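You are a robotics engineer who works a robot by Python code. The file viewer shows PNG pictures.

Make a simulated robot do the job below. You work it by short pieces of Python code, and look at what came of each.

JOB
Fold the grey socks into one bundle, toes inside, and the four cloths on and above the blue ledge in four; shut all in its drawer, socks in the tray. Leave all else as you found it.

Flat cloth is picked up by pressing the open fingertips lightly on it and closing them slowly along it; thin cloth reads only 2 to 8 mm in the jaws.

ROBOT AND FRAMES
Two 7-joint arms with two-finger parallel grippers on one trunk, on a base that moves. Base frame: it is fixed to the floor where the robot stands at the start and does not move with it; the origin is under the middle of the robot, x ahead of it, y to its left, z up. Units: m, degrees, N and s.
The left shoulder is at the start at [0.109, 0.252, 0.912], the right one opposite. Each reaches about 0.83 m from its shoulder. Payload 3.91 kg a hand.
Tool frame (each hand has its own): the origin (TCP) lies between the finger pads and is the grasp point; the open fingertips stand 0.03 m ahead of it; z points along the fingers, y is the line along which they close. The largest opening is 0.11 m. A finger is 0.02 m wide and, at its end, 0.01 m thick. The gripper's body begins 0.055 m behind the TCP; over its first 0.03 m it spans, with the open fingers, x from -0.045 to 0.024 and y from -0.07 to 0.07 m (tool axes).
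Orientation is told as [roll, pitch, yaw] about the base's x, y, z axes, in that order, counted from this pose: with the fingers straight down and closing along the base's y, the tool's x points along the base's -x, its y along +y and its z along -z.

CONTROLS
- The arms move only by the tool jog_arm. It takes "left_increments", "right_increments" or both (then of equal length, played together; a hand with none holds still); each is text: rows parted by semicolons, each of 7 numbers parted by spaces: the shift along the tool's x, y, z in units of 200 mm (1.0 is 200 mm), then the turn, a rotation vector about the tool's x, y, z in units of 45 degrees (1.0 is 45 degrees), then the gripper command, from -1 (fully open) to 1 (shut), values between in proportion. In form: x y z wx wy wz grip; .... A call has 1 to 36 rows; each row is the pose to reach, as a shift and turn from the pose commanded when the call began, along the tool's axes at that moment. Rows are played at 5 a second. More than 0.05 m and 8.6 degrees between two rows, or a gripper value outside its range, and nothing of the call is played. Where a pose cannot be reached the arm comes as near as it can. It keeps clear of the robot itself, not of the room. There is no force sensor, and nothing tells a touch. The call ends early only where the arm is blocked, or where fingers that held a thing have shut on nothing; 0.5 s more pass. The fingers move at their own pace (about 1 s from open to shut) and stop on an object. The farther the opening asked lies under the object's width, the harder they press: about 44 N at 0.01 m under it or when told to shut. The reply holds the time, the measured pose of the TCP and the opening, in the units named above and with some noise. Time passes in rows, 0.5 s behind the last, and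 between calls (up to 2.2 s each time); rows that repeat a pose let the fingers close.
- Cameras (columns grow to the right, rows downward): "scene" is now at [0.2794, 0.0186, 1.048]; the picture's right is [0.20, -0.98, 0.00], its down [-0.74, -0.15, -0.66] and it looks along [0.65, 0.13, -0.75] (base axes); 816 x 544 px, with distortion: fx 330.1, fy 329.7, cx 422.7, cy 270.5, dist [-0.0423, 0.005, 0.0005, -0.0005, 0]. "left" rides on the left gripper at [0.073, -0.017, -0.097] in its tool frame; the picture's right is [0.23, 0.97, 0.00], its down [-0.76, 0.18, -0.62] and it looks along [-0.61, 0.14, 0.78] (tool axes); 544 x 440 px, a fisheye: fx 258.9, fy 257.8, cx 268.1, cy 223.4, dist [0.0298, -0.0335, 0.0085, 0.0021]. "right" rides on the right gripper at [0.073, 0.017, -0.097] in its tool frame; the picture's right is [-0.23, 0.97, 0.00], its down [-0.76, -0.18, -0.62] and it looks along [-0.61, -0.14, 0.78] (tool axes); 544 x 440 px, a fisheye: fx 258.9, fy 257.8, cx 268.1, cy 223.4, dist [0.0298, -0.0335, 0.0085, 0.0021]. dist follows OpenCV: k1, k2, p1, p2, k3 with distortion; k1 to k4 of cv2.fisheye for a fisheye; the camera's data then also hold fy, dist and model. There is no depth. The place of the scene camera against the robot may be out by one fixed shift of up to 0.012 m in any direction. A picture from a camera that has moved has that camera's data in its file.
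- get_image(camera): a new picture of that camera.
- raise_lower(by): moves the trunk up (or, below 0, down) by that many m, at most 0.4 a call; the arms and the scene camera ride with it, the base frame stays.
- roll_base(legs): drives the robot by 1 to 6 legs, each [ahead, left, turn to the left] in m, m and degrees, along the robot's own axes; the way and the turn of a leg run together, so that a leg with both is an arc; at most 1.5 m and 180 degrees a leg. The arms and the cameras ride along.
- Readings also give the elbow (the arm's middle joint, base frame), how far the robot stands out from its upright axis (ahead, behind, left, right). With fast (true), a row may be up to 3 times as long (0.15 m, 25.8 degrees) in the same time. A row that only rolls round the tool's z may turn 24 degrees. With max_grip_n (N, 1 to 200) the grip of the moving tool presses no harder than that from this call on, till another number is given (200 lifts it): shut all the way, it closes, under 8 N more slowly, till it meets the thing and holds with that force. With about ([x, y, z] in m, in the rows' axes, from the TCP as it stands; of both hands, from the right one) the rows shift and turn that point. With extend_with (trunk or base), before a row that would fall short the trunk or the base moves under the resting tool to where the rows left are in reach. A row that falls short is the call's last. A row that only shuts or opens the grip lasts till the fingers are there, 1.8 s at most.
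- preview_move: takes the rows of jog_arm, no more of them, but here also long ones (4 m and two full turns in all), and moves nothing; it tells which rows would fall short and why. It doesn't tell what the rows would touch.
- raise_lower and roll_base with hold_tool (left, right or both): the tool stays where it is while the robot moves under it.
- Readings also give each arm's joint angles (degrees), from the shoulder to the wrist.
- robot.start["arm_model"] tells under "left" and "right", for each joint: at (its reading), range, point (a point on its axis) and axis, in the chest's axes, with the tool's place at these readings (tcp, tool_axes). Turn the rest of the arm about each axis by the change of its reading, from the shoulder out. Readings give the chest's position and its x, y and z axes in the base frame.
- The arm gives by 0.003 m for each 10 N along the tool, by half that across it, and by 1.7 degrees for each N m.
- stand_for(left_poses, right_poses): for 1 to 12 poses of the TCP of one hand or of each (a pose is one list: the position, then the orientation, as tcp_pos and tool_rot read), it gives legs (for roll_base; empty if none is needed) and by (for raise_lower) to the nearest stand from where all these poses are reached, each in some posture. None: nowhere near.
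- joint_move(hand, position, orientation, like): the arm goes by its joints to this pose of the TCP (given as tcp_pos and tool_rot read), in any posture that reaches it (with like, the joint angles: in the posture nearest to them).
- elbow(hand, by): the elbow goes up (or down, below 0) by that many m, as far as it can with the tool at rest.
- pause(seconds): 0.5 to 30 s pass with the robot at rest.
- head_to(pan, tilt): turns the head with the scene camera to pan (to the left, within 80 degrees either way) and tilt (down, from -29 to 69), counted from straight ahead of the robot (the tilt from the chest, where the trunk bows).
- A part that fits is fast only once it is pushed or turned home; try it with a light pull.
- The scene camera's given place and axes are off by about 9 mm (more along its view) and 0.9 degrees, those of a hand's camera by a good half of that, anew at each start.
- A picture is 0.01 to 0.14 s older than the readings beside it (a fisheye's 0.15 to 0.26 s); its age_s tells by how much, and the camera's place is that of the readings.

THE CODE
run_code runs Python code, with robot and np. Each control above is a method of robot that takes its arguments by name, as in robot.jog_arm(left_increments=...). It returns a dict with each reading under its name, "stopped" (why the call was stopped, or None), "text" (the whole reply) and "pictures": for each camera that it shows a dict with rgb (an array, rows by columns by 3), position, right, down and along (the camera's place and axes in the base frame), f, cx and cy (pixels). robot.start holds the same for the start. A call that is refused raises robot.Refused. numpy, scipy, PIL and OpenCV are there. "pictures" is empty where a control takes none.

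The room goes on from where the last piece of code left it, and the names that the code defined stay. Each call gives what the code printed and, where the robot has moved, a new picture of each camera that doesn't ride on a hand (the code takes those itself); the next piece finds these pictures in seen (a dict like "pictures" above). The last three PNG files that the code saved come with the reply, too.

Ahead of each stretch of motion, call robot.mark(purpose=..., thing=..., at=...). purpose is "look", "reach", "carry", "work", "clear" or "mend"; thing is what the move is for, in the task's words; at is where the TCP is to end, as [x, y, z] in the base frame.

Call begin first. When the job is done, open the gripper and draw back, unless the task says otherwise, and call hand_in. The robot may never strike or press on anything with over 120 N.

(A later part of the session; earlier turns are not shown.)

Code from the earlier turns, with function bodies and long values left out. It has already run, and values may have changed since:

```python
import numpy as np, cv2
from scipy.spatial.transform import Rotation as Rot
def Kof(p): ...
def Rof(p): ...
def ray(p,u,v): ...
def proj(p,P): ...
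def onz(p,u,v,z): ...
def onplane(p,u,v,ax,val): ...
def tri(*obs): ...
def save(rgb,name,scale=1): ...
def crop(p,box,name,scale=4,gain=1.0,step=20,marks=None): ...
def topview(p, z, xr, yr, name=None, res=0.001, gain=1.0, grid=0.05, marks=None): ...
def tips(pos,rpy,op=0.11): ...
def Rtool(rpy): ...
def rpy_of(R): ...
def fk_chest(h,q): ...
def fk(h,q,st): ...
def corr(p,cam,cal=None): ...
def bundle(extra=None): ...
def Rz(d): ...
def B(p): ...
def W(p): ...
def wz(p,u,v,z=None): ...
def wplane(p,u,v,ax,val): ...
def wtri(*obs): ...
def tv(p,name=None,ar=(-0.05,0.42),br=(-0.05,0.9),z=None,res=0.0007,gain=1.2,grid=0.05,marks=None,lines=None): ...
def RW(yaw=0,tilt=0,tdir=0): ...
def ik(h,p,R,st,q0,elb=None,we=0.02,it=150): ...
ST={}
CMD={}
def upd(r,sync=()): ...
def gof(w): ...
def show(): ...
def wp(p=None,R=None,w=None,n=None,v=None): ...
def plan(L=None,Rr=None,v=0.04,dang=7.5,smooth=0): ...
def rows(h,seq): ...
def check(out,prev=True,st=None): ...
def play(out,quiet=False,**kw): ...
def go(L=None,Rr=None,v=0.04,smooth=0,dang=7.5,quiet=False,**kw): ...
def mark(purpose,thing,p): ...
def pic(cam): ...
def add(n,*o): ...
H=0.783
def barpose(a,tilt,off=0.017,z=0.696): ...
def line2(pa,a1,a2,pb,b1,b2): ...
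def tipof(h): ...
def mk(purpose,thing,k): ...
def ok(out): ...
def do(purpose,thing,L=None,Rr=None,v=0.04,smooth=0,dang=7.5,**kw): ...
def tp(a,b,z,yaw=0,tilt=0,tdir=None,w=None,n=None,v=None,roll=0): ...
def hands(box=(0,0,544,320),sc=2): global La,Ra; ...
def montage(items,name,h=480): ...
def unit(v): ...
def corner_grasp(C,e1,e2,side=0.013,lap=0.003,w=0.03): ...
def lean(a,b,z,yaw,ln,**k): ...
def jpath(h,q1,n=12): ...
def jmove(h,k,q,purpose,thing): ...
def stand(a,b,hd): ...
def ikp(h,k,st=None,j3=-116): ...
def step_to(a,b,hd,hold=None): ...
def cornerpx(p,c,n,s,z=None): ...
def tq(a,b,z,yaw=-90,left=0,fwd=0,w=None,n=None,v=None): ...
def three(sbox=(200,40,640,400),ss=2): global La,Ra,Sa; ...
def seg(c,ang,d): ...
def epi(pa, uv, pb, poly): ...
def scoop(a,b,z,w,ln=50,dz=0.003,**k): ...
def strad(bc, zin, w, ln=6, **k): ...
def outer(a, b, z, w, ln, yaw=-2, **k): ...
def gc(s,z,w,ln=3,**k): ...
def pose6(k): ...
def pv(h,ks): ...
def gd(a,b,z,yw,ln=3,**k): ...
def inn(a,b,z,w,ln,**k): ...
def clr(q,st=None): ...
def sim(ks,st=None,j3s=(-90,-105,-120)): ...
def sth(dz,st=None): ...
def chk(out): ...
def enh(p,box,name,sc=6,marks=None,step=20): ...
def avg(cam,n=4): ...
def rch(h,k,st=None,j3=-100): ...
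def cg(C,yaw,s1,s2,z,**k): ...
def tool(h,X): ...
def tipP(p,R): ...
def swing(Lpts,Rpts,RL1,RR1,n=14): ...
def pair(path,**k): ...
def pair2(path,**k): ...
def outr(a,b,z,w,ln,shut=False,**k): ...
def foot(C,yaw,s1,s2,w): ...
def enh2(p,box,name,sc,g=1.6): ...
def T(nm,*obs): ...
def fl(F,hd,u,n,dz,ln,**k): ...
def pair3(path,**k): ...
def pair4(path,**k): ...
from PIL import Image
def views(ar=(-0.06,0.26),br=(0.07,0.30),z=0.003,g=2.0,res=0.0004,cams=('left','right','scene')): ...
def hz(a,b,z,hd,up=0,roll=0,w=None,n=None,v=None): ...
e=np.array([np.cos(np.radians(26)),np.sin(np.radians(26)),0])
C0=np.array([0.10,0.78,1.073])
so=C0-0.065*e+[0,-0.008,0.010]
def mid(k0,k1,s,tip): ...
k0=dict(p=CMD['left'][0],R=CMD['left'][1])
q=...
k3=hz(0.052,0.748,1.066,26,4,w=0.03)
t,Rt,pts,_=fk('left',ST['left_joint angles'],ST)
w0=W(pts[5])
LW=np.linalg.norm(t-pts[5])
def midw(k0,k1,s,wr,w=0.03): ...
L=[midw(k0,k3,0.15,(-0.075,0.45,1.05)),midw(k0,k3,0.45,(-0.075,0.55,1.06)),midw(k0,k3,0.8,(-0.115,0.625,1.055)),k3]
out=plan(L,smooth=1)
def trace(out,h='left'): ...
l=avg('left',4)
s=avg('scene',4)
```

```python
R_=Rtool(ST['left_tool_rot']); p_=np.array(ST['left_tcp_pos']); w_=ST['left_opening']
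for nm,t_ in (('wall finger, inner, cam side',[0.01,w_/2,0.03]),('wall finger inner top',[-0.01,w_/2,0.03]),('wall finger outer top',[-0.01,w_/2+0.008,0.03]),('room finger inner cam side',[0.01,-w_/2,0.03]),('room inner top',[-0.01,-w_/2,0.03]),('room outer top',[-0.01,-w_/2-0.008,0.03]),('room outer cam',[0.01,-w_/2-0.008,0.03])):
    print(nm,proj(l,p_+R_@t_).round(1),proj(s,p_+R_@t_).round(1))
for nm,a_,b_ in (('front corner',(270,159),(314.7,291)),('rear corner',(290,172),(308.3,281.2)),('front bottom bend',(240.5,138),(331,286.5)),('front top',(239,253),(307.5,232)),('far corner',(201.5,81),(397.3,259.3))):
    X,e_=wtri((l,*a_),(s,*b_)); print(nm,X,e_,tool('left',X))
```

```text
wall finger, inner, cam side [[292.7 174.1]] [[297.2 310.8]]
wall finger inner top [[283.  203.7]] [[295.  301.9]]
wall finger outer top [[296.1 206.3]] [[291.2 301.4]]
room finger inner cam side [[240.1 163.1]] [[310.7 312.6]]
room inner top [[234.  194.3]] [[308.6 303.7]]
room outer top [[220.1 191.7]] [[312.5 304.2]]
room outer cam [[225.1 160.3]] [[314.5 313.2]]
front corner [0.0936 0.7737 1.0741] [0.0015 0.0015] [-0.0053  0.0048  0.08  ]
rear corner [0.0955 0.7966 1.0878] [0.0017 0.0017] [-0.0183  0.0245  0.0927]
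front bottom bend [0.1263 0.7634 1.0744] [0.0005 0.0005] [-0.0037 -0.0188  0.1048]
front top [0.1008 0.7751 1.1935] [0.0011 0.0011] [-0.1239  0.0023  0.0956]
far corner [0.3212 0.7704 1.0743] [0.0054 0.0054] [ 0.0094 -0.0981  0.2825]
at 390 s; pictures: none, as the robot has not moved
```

```python
def cor(a_,b_): return wtri((l,a_[0]+1.5,a_[1]-2.7),(s,b_[0]+0.7,b_[1]+1.5))
Cf,e1=cor((270,159),(314.7,291)); Cr,e2=cor((290,172),(308.3,281.2)); print(Cf,e1,tool('left',Cf),Cr,e2,tool('left',Cr))
hd=24; e=np.array([np.cos(np.radians(hd)),np.sin(np.radians(hd)),0]); nn=np.array([-e[1],e[0],0])
print('gap',(Cr-Cf)@nn)
w_=0.030; base=Cf+nn*(0.0052-w_/2)+[0,0,0.011]
L=[hz(*(base-0.018*e),hd,4,w=w_,n=3),hz(*(base+0.018*e),hd,4,w=w_,n=3)]
out=plan(L); print(ok(out)); chk(out)
do('reach','red cloth',L)
l2=avg('left',4); s2=avg('scene',4); enh2(l2,(200,120,380,280),'l.png',5,1.7); enh2(s2,(240,190,415,340),'s.png',6,1.4)
```

```text
[0.0936 0.7735 1.0711] [0.0023 0.0023] [-0.0023  0.0046  0.0797] [0.0957 0.7964 1.0847] [0.0024 0.0024] [-0.0152  0.0242  0.0926]
gap 0.02006604402955641
left 6 rows; model: worst 0.0 elbow b max 0.745 z min 1.167 end elbow [-0.371  0.745  1.168] q [114, 100, -113, 117, -34, -47, 120]
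True
lever, wall clearance [0.047 0.04 ]
left 6 rows; model: worst 0.0 elbow b max 0.745 z min 1.167 end elbow [-0.371  0.745  1.168] q [114, 100, -113, 117, -34, -47, 120]
left tcp [0.0861 0.7596 1.0791] err [-0.0006 -0.0001 -0.0009] z-axis [0.91 0.41 0.07] open 0.0287 elbow [-0.371  0.745  1.169] q [113, 100, -112, 117, -34, -48, 120]
right tcp [ 0.1378 -0.0467  0.9781] err [-0.0001  0.0005  0.0006] z-axis [ 0.07  0.57 -0.82] open 0.0297 elbow [-0.117 -0.346  1.148] q [102, 56, -85, 99, -72, 62, -73]
t 391.7 chest [-0.352  0.16   1.189] stopped None
tips {'left': array([0.1133, 0.7719, 0.2903])}
at 392 s; pictures: scene, l.png, s.png
```

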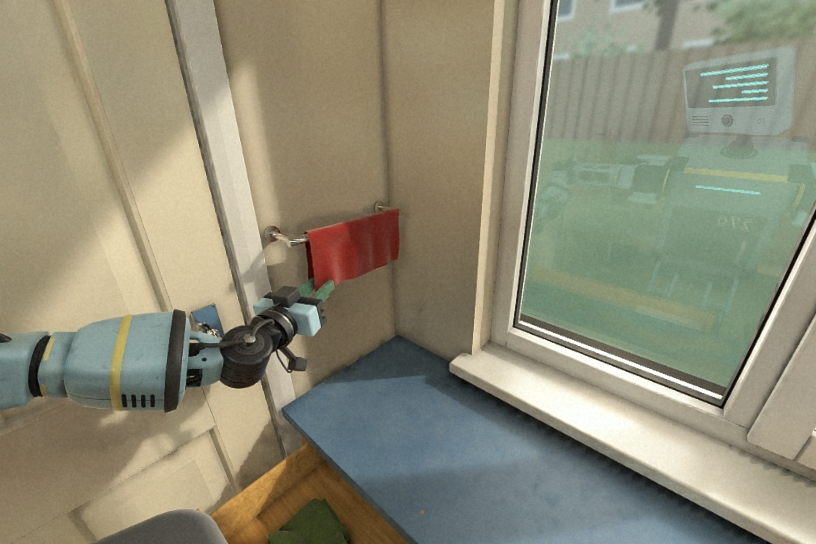

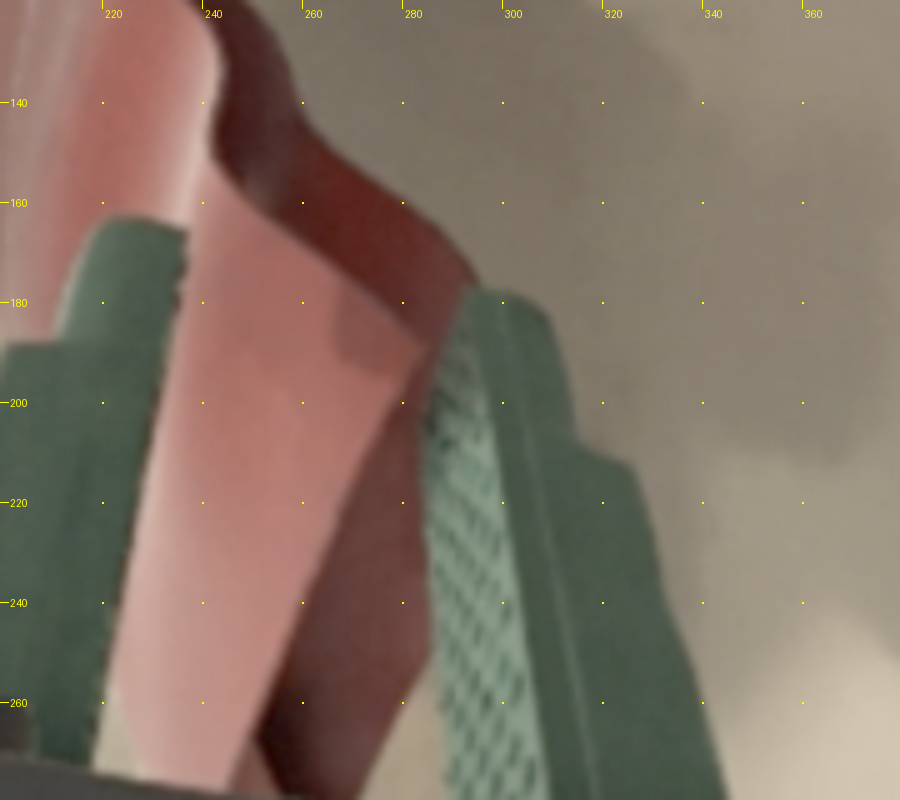

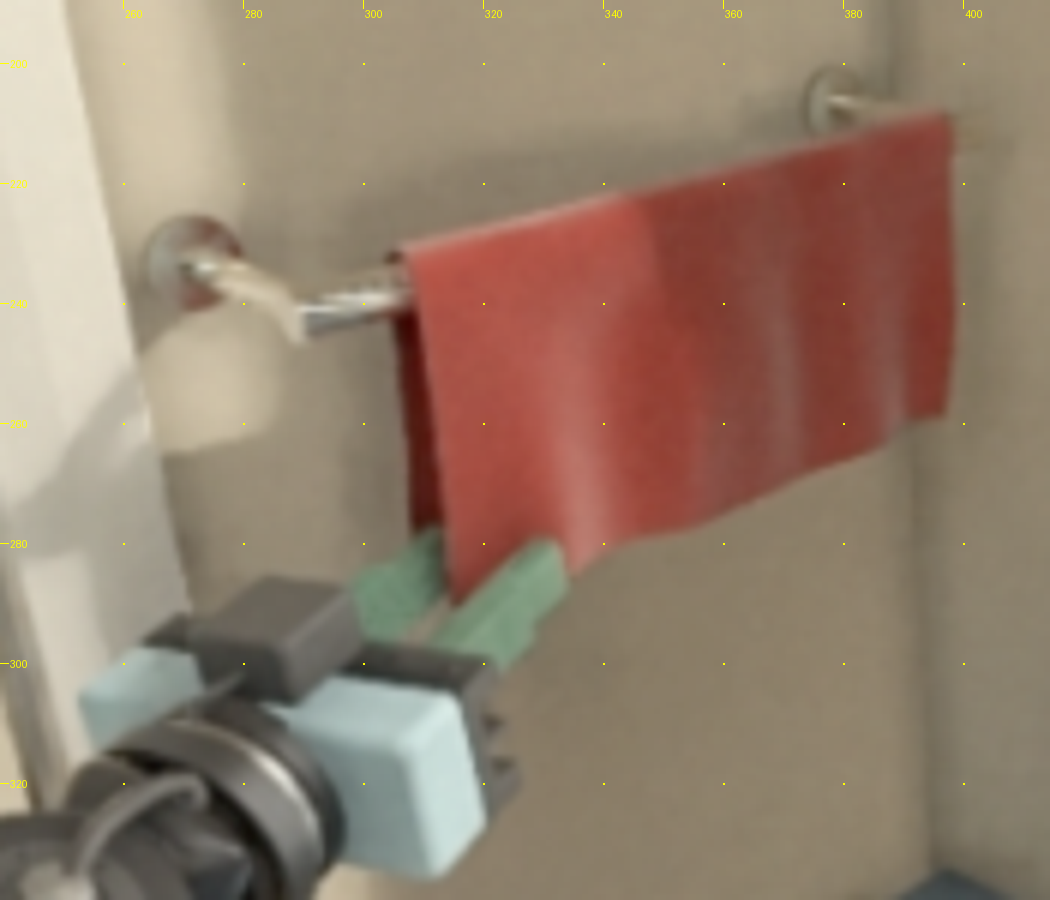

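```python
L=[hz(*(base+0.018*e),hd,4,w=0.0,n=2)]
do('reach','red cloth',L)
l2=avg('left',4); s2=avg('scene',4); enh2(l2,(200,120,380,280),'l.png',5,1.7); enh2(s2,(240,190,415,340),'s.png',6,1.4)
```

```text
left 2 rows; model: worst 0.0 elbow b max 0.745 z min 1.169 end elbow [-0.371  0.745  1.169] q [113, 100, -112, 117, -34, -47, 120]
left tcp [0.086  0.7594 1.0792] err [-0.0007 -0.0003 -0.0008] z-axis [0.91 0.41 0.07] open 0.002 elbow [-0.371  0.745  1.169] q [113, 100, -112, 117, -34, -48, 120]
right tcp [ 0.1377 -0.0467  0.978 ] err [-0.0002  0.0004  0.0005] z-axis [ 0.07  0.57 -0.82] open 0.0297 elbow [-0.117 -0.346  1.148] q [102, 56, -85, 99, -72, 62, -73]
t 392.8 chest [-0.352  0.16   1.189] stopped None
tips {'left': array([0.1133, 0.7716, 0.2904])}
at 393 s; pictures: scene, l.png, s.png
```

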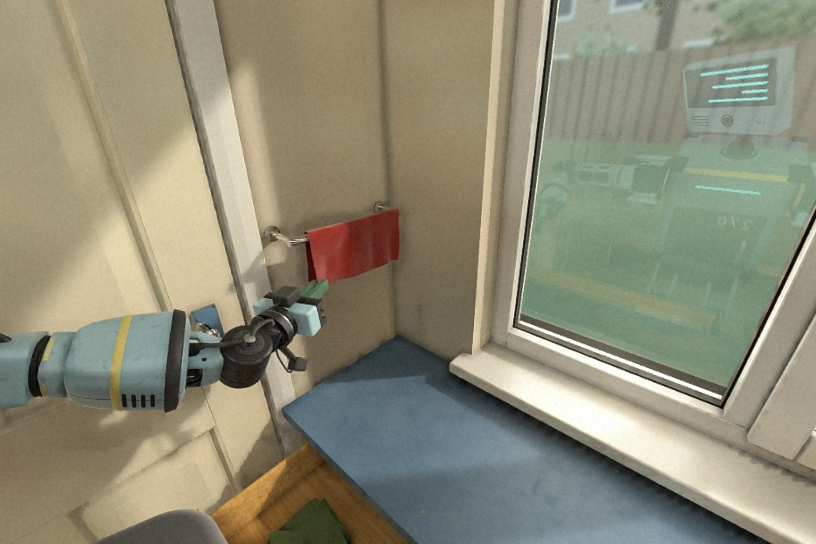

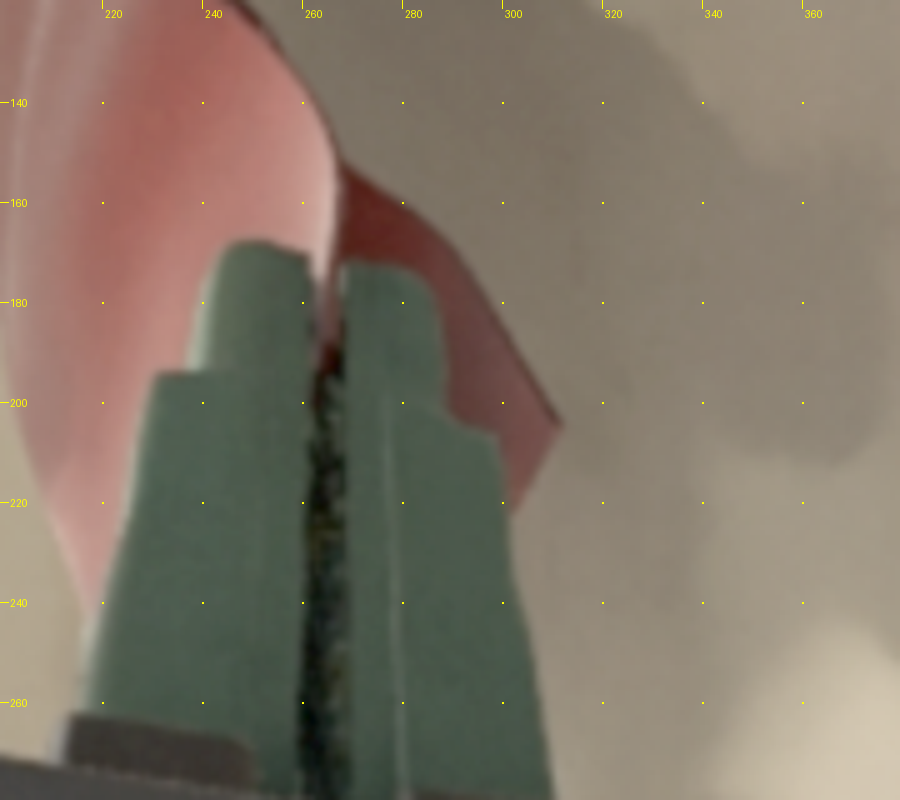

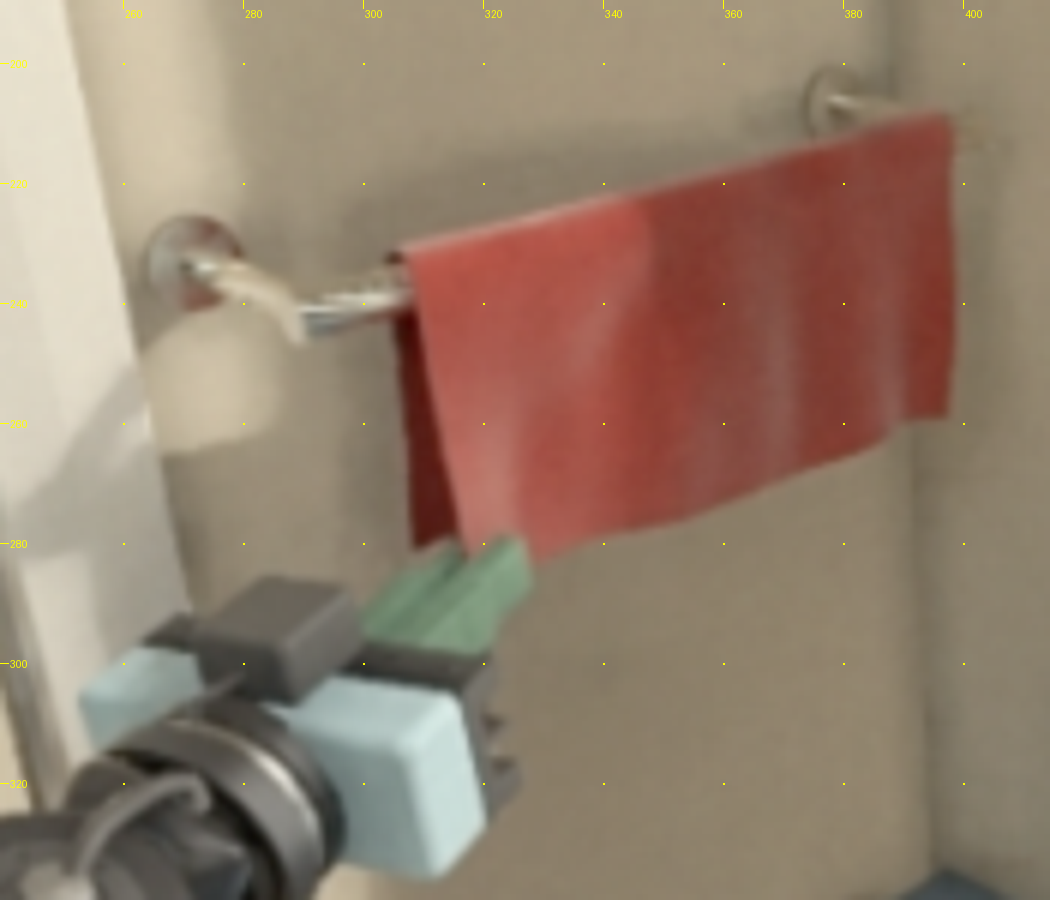

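```python
k0=dict(p=CMD['left'][0],R=CMD['left'][1]); k1=tp(0.10,0.27,0.340,0)
L=[midw(k0,k1,0.2,(-0.04,0.62,1.13),None),midw(k0,k1,0.55,(0.035,0.535,1.26),None),midw(k0,k1,0.85,(0.085,0.43,1.335),None),midw(k0,k1,1.0,(0.10,0.34,1.35),None)]
out=plan(L,smooth=1,v=0.022); print(ok(out)); chk(out); trace(out)
```

```text
left 22 rows; model: worst 0.0 elbow b max 0.746 z min 1.171 end elbow [-0.07   0.587  1.277] q [131, 36, -87, 96, 107, -102, 61]
True
lever, wall clearance [0.063 0.039]
[ 113.   98. -109.  119.  -24.  -46.  111.] el [-0.36  0.75  1.17] wr [-0.08  0.67  1.08] tip [0.13 0.75 1.08] cam [0.01 0.69 1.01]
[ 113.   96. -106.  120.  -13.  -46.  101.] el [-0.35  0.75  1.17] wr [-0.07  0.65  1.1 ] tip [0.14 0.73 1.08] cam [0.02 0.67 1.02]
[ 114.   94. -104.  121.   -3.  -48.   93.] el [-0.34  0.75  1.17] wr [-0.05  0.64  1.11] tip [0.15 0.71 1.08] cam [0.02 0.65 1.03]
[ 115.   91. -102.  122.    8.  -50.   85.] el [-0.32  0.75  1.18] wr [-0.04  0.62  1.13] tip [0.16 0.69 1.08] cam [0.03 0.63 1.04]
[ 117.   89. -100.  122.   19.  -53.   76.] el [-0.31  0.74  1.18] wr [-0.03  0.61  1.15] tip [0.16 0.68 1.08] cam [0.03 0.62 1.05]
[119.  86. -98. 122.  30. -57.  69.] el [-0.29  0.74  1.18] wr [-0.02  0.59  1.18] tip [0.17 0.66 1.08] cam [0.03 0.6  1.07]
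[121.  83. -96. 121.  39. -62.  63.] el [-0.27  0.74  1.19] wr [-0.01  0.58  1.2 ] tip [0.17 0.64 1.09] cam [0.03 0.58 1.09]
[123.  79. -95. 119.  47. -67.  59.] el [-0.25  0.73  1.2 ] wr [0.   0.56 1.22] tip [0.17 0.62 1.09] cam [0.04 0.56 1.11]
[125.  75. -94. 117.  55. -71.  56.] el [-0.23  0.73  1.2 ] wr [0.02 0.55 1.24] tip [0.18 0.6  1.09] cam [0.04 0.55 1.12]
[127.  71. -93. 114.  62. -76.  54.] el [-0.21  0.72  1.21] wr [0.03 0.54 1.26] tip [0.18 0.58 1.1 ] cam [0.04 0.53 1.14]
[128.  68. -93. 113.  67. -79.  53.] el [-0.2   0.71  1.22] wr [0.04 0.52 1.27] tip [0.17 0.56 1.1 ] cam [0.04 0.51 1.15]
[129.  65. -92. 112.  71. -83.  53.] el [-0.18  0.7   1.23] wr [0.05 0.51 1.29] tip [0.17 0.54 1.1 ] cam [0.04 0.5  1.17]
[130.  62. -91. 110.  76. -86.  53.] el [-0.17  0.7   1.24] wr [0.05 0.49 1.3 ] tip [0.16 0.52 1.11] cam [0.04 0.48 1.18]
[130.  59. -91. 109.  80. -89.  53.] el [-0.16  0.69  1.24] wr [0.06 0.48 1.31] tip [0.16 0.5  1.11] cam [0.04 0.46 1.19]
[131.  56. -90. 107.  85. -92.  53.] el [-0.14  0.67  1.25] wr [0.07 0.46 1.32] tip [0.15 0.48 1.11] cam [0.04 0.45 1.2 ]
[131.  53. -90. 104.  89. -94.  53.] el [-0.13  0.66  1.26] wr [0.08 0.45 1.33] tip [0.14 0.46 1.12] cam [0.04 0.43 1.22]
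[132.  50. -89. 102.  93. -96.  54.] el [-0.12  0.65  1.26] wr [0.08 0.43 1.33] tip [0.14 0.44 1.12] cam [0.04 0.41 1.23]
[132.  47. -89. 101.  96. -98.  55.] el [-0.11  0.64  1.26] wr [0.09 0.41 1.34] tip [0.13 0.42 1.12] cam [0.03 0.4  1.23]
[132.  44. -89. 100.  99. -99.  57.] el [-0.1   0.63  1.27] wr [0.09 0.39 1.34] tip [0.12 0.4  1.12] cam [0.03 0.38 1.24]
[ 132.   42.  -88.   99.  102. -100.   58.] el [-0.09  0.61  1.27] wr [0.09 0.38 1.35] tip [0.12 0.38 1.13] cam [0.03 0.36 1.25]
[ 132.   39.  -88.   97.  104. -101.   60.] el [-0.08  0.6   1.27] wr [0.1  0.36 1.35] tip [0.11 0.36 1.13] cam [0.03 0.34 1.25]
[ 131.   36.  -87.   96.  107. -102.   61.] el [-0.07  0.59  1.28] wr [0.1  0.34 1.35] tip [0.1  0.34 1.13] cam [0.03 0.32 1.26]
at 393 s; pictures: scene
```

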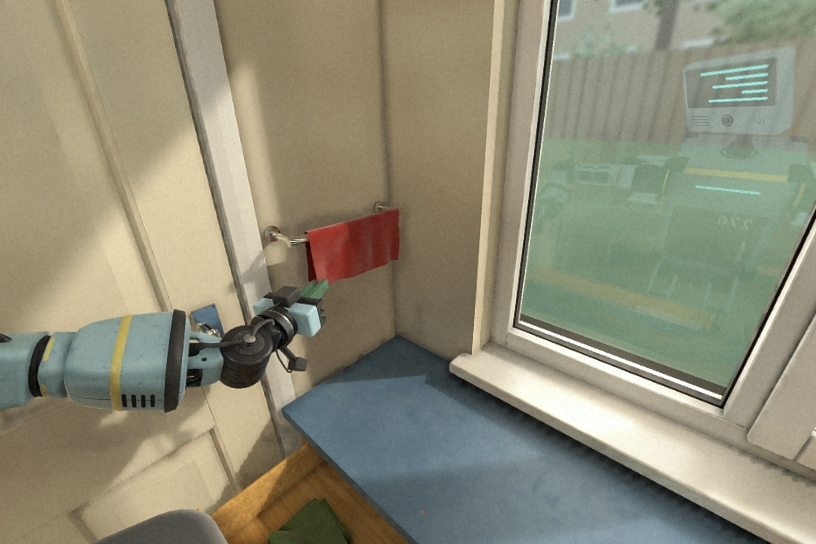

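```python
L=[midw(k0,k1,0.2,(-0.06,0.615,1.135),None),midw(k0,k1,0.55,(0.005,0.53,1.265),None),midw(k0,k1,0.85,(0.07,0.425,1.335),None),tp(0.10,0.27,0.338,0)]
out=plan(L,smooth=1,v=0.022); print(ok(out)); chk(out)
do('carry','red cloth',L,smooth=1,v=0.022)
l2=avg('left',2); Image.fromarray(l2['rgb']).resize((1088,880)).save('l0.png'); Image.fromarray(pic('right')['rgb']).resize((1088,880)).save('r0.png')
```

```text
left 25 rows; model: worst 0.0 elbow b max 0.746 z min 1.171 end elbow [-0.041  0.536  1.272] q [129, 26, -85, 92, 106, -101, 68]
True
lever, wall clearance [0.064 0.039]
left 25 rows; model: worst 0.0 elbow b max 0.746 z min 1.171 end elbow [-0.041  0.536  1.272] q [129, 26, -85, 92, 106, -101, 68]
left tcp [0.0988 0.2702 1.1507] err [-0.0012  0.0002 -0.0003] z-axis [ 0.01 -0.   -1.  ] open 0.002 elbow [-0.043  0.538  1.276] q [129, 26, -86, 93, 106, -100, 68]
right tcp [ 0.1377 -0.0468  0.9781] err [-0.0002  0.0003  0.0006] z-axis [ 0.07  0.57 -0.82] open 0.0297 elbow [-0.117 -0.346  1.148] q [102, 56, -85, 99, -72, 62, -73]
t 398.6 chest [-0.352  0.16   1.189] stopped None
tips {'left': array([0.0989, 0.2702, 0.3377])}
at 400 s; pictures: scene, l0.png, r0.png
```

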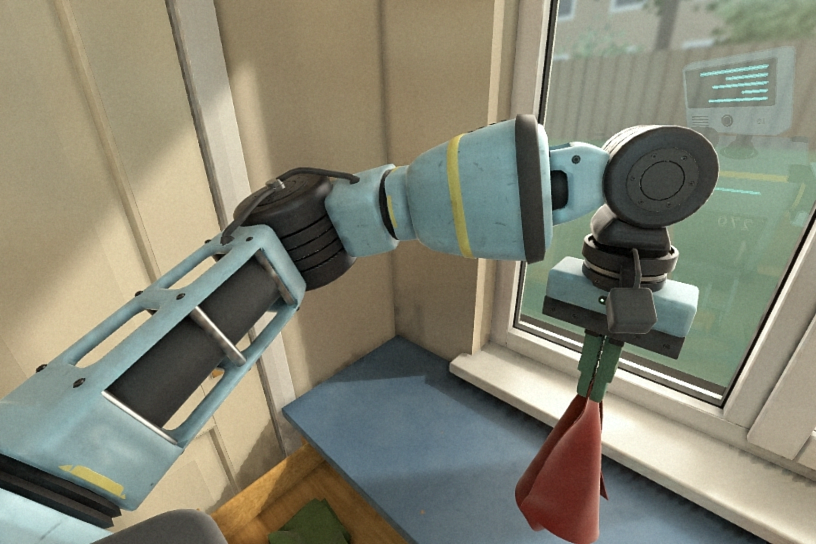

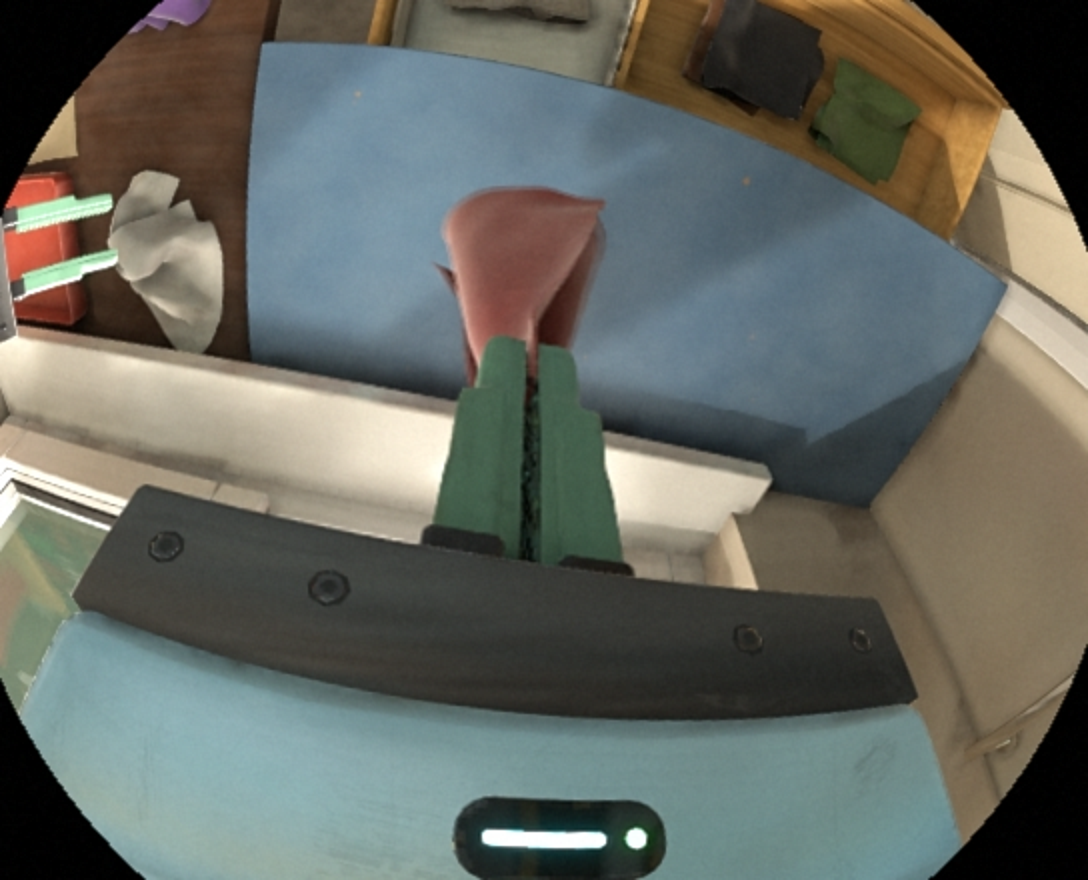

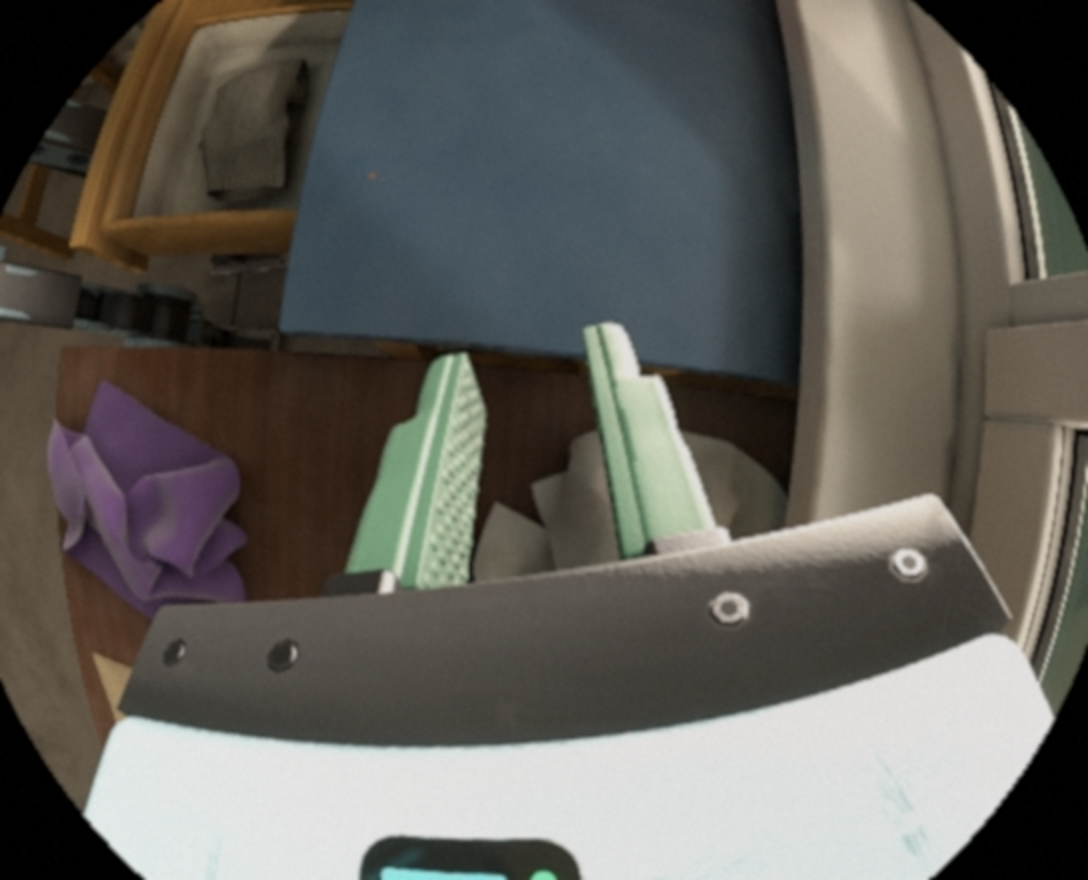

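```python
robot.mark(purpose='look',thing='red cloth',at=[float(x) for x in ST['left_tcp_pos']])
r=robot.head_to(pan=-6,tilt=54); upd(r)
R=[tq(0.145,0.04,0.165,-82,52,2,w=0.028),tq(0.15,0.11,0.15,-90,66,0,w=0.028)]
do('reach','red cloth',None,R,smooth=1)
P={c:avg(c,3) for c in ('left','right','scene')}
enh2(P['left'],(190,70,340,220),'l.png',5,1.5); Image.fromarray(P['right']['rgb']).resize((1088,880)).save('r0.png'); enh2(P['scene'],(260,100,480,320),'s.png',4,1.5)
```

```text
right 6 rows; model: worst 0.0 elbow b max -0.287 z min 1.065 end elbow [-0.085 -0.287  1.065] q [85, 41, -77, 87, -47, 47, -75]
left tcp [0.0997 0.2702 1.1509] err [-0.0003  0.0002 -0.0001] z-axis [-0.   -0.01 -1.  ] open 0.002 elbow [-0.042  0.537  1.276] q [129, 26, -86, 92, 106, -100, 67]
right tcp [0.1496 0.0828 0.9457] err [-0.0004  0.0002  0.0005] z-axis [ 0.    0.91 -0.41] open 0.0297 elbow [-0.086 -0.286  1.061] q [84, 41, -75, 87, -49, 47, -74]
t 403.5 chest [-0.353  0.16   1.189] stopped None
tips {'right': array([0.1497, 0.1102, 0.1432])}
at 404 s; pictures: scene, l.png, r0.png, s.png
```

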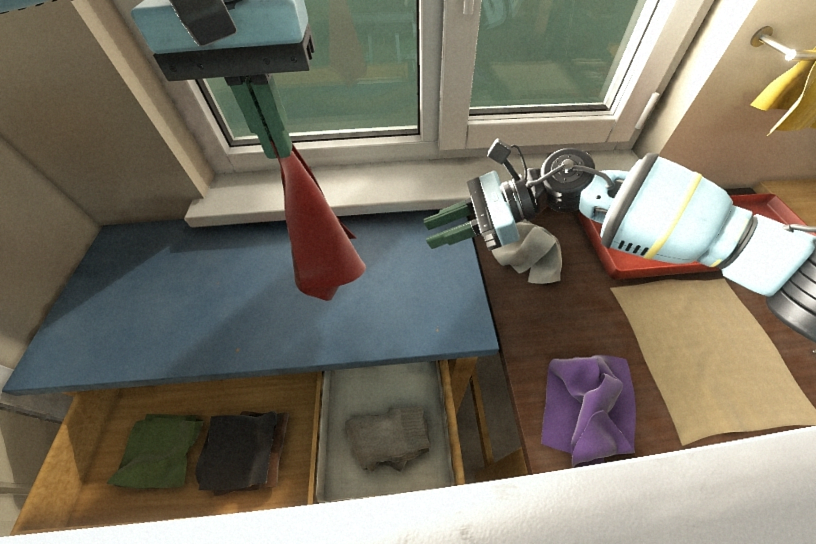

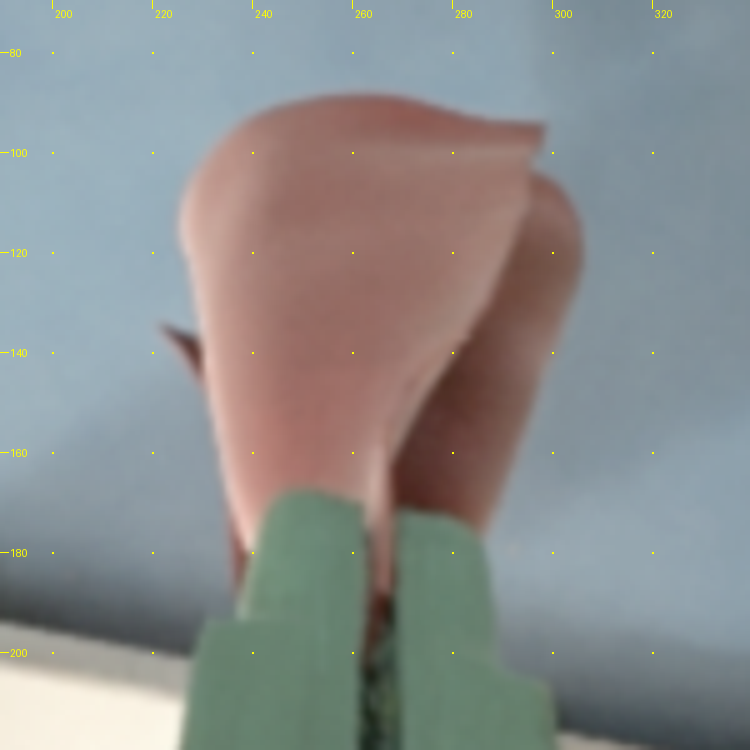

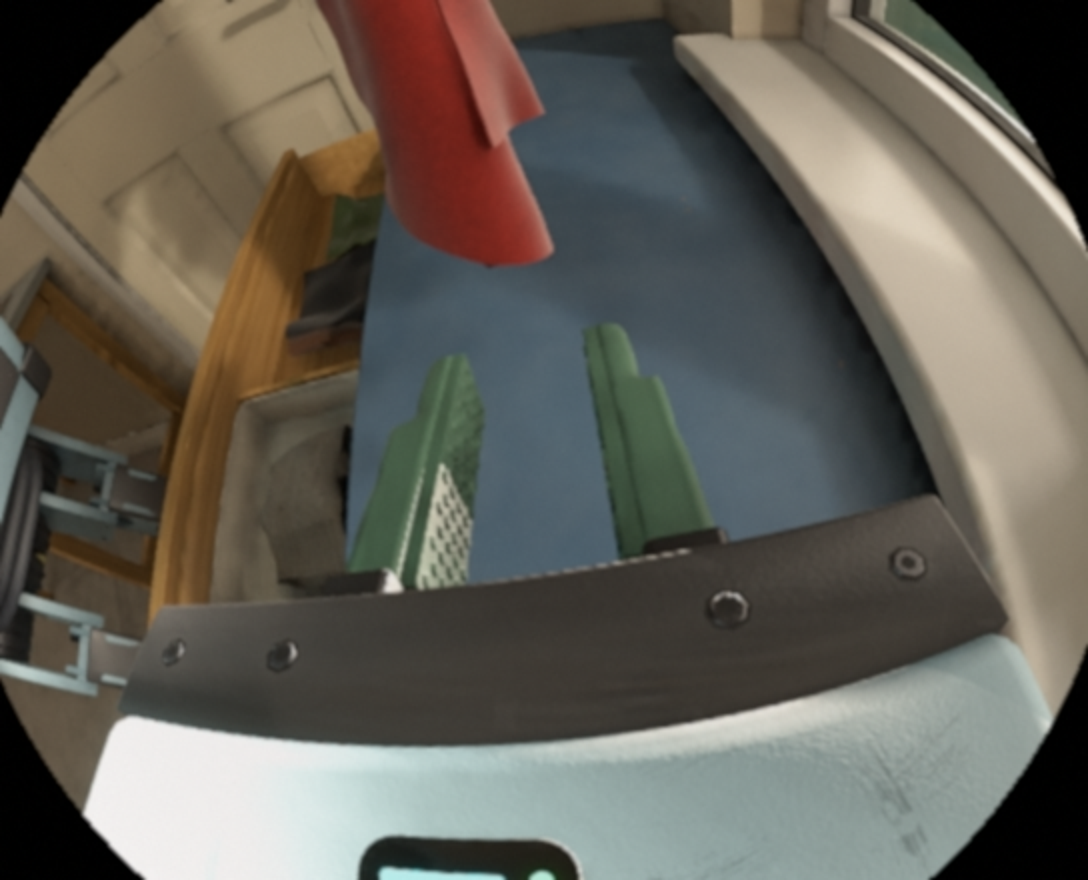

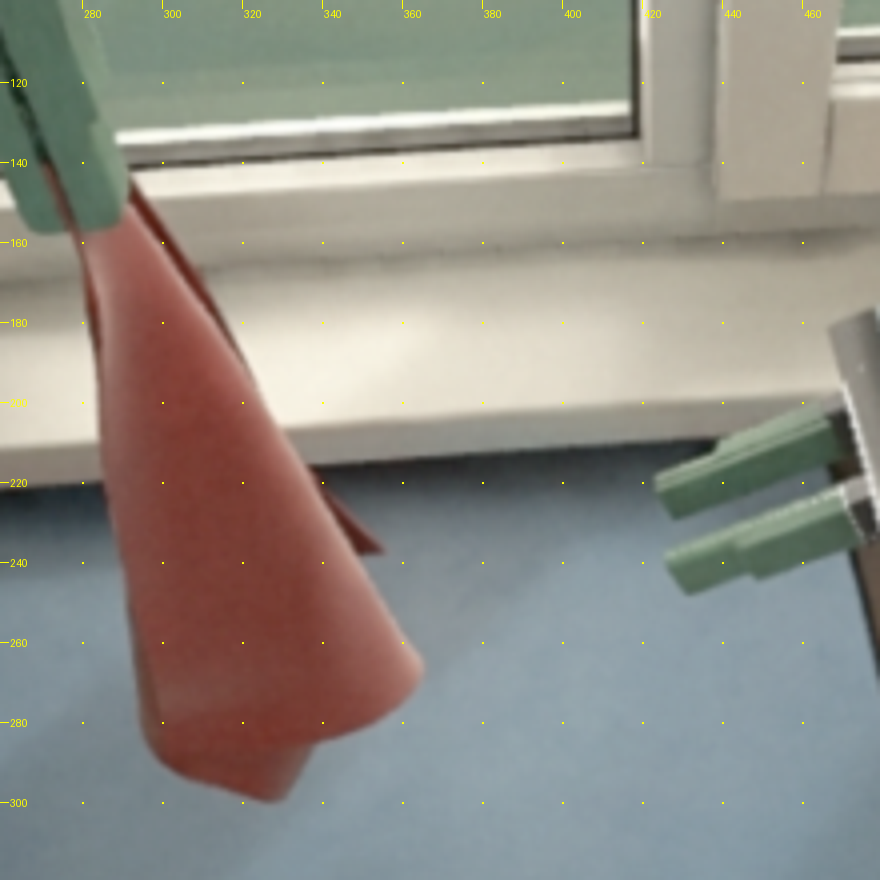

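```python
P={c:avg(c,4) for c in ('left','right','scene')}
enh2(P['left'],(200,80,320,200),'l.png',6,1.5); enh2(P['right'],(190,0,310,140),'r.png',6,1.5); enh2(P['scene'],(280,170,400,310),'s.png',6,1.5)
print(ST['time'])
```

```text
403.5
at 404 s; pictures: l.png, r.png, s.png
```

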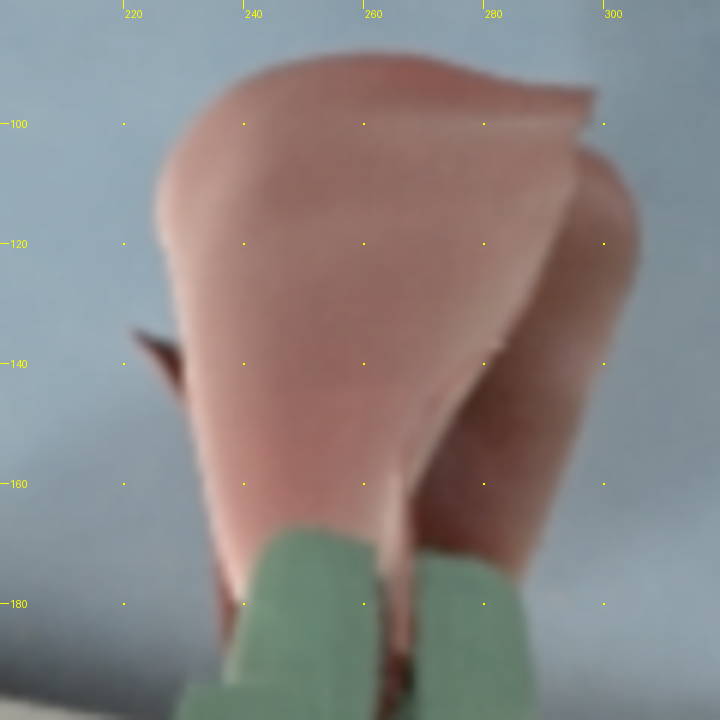

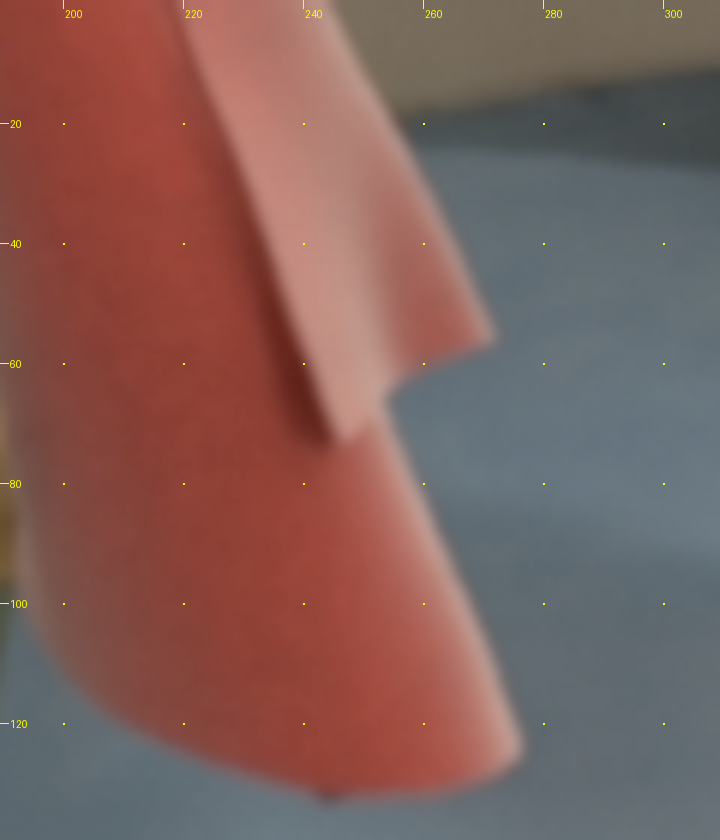

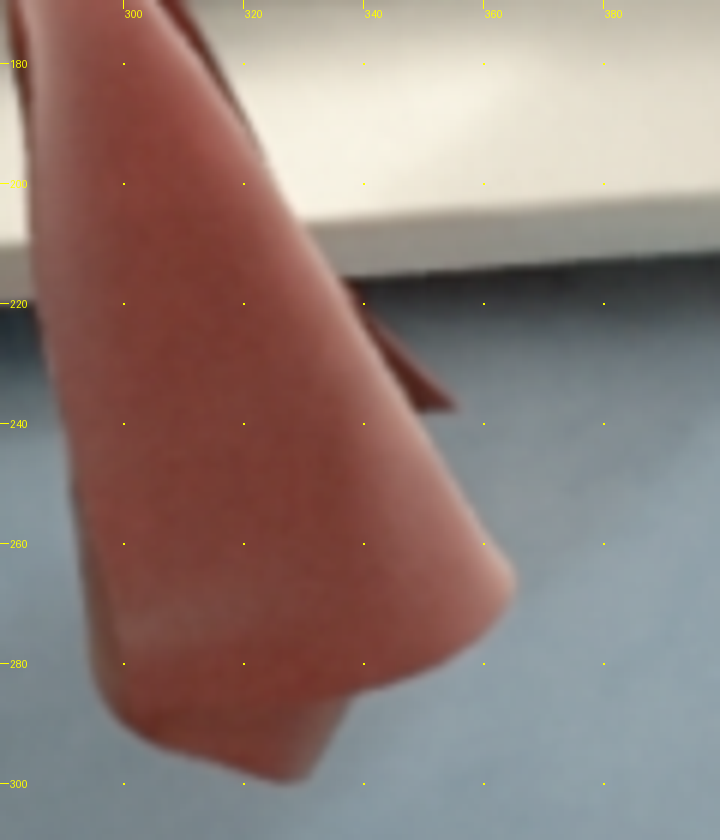

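```python
l,r_,s=P['left'],P['right'],P['scene']; tl=tipof('left')
F=T('corner lrs',(l,221,134.3),(r_,246,73.5),(s,355.8,237.5))
T('corner ls',(l,221,134.3),(s,355.8,237.5)); T('corner rs',(r_,246,73.5),(s,355.8,237.5)); T('corner lr',(l,221,134.3),(r_,246,73.5))
T('alt',(l,221,134.3),(r_,272,56),(s,355.8,237.5))
T('other corner',(l,298.5,94.5),(s,296,284))
print('bulge',epi(s,(365,266),r_,[(185,60),(195,100),(215,123),(245,132),(270,130),(276,124)]))
print('edge pt',epi(s,(338,217),r_,[(219,0),(230,30),(238,55),(246,73)]))
print('bottom edge pt',epi(s,(349,238),r_,[(246,73.5),(254,65),(262,60),(272,56)]))
for bb in (0.25,0.27,0.29,0.31): print(bb,wplane(r_,272,56,1,bb)-[0,0,H],wplane(r_,276,124,1,bb-0.03)-[0,0,H])
print(tool('right',F+[0,0,H]))
```

```text
corner lrs [0.1442 0.2235 0.1545] [0.0009 0.002  0.0025] dist 0.194
corner ls [0.1469 0.2231 0.1485] [0.0007 0.0007] dist 0.201
corner rs [0.1441 0.2226 0.155 ] [0.0022 0.0022] dist 0.194
corner lr [0.1447 0.2247 0.1554] [0.0008 0.0008] dist 0.193
alt [0.1541 0.2255 0.1545] [0.0094 0.0184 0.0095] dist 0.196
other corner [0.0758 0.3088 0.1372] [0.0024 0.0024] dist 0.206
bulge (array([0.116 , 0.213 , 0.8962]), np.float64(0.0))
edge pt (array([0.1422, 0.2398, 0.9839]), np.float64(0.0))
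bottom edge pt (array([0.1445, 0.2327, 0.9345]), np.float64(0.0))
0.25 [0.1696 0.25   0.1543] [0.159  0.22   0.0971]
0.27 [0.1699 0.27   0.1447] [0.1582 0.24   0.0801]
0.29 [0.1702 0.29   0.1351] [0.1575 0.26   0.063 ]
0.31 [0.1705 0.31   0.1254] [0.1567 0.28   0.046 ]
[ 0.0497 -0.006   0.1318]
at 404 s; pictures: none, as the robot has not moved
```

```python
R=[fl(F,90,-0.06,0.008,0.004,68,w=0.028),fl(F,90,-0.012,0.008,0.006,68,w=0.028,rows=3)]
do('reach','red cloth',None,R)
P={c:avg(c,3) for c in ('left','right','scene')}; l,r_,s=P['left'],P['right'],P['scene']
R_=Rtool(ST['right_tool_rot']); p_=np.array(ST['right_tcp_pos']); w_=ST['right_opening']
for nm,t_ in (('near inner top',[0.01,-w_/2,0.03]),('far inner top',[0.01,w_/2,0.03]),('near inner bottom',[-0.01,-w_/2,0.03])):
    print(nm,[proj(q,p_+R_@t_).round(1) for q in (l,r_,s)])
print([proj(q,B(F+[0,0,H])).round(1) for q in (l,r_,s)])
enh2(l,(160,80,320,200),'l.png',5,1.5); enh2(r_,(190,70,340,230),'r.png',5,1.5); enh2(s,(300,180,420,300),'s.png',6,1.5)
```

```text
right 5 rows; model: worst 0.0 elbow b max -0.224 z min 1.055 end elbow [-0.05  -0.224  1.056] q [87, 29, -78, 84, -53, 39, -67]
left tcp [0.0998 0.2707 1.1508] err [-0.0002  0.0007 -0.0002] z-axis [-0.   -0.01 -1.  ] open 0.002 elbow [-0.042  0.537  1.275] q [129, 26, -86, 92, 106, -100, 67]
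right tcp [0.1523 0.184  0.9555] err [0.0001 0.0003 0.0008] z-axis [ 0.    0.93 -0.38] open 0.0297 elbow [-0.049 -0.224  1.058] q [87, 29, -79, 84, -53, 39, -67]
t 405.1 chest [-0.352  0.16   1.189] stopped None
tips {'right': array([0.1523, 0.2118, 0.1538])}
near inner top [array([[212.4, 132.3]]), array([[233.8, 175. ]]), array([[357.9, 232.2]])]
far inner top [array([[209.2, 154.5]]), array([[289.5, 163.6]]), array([[358.2, 218.2]])]
near inner bottom [array([[209.3, 126.5]]), array([[244.1, 205.4]]), array([[364.6, 239.9]])]
[array([[220.2, 134.3]]), array([[252.9, 179.4]]), array([[354.5, 236.4]])]
at 405 s; pictures: scene, l.png, r.png, s.png
```

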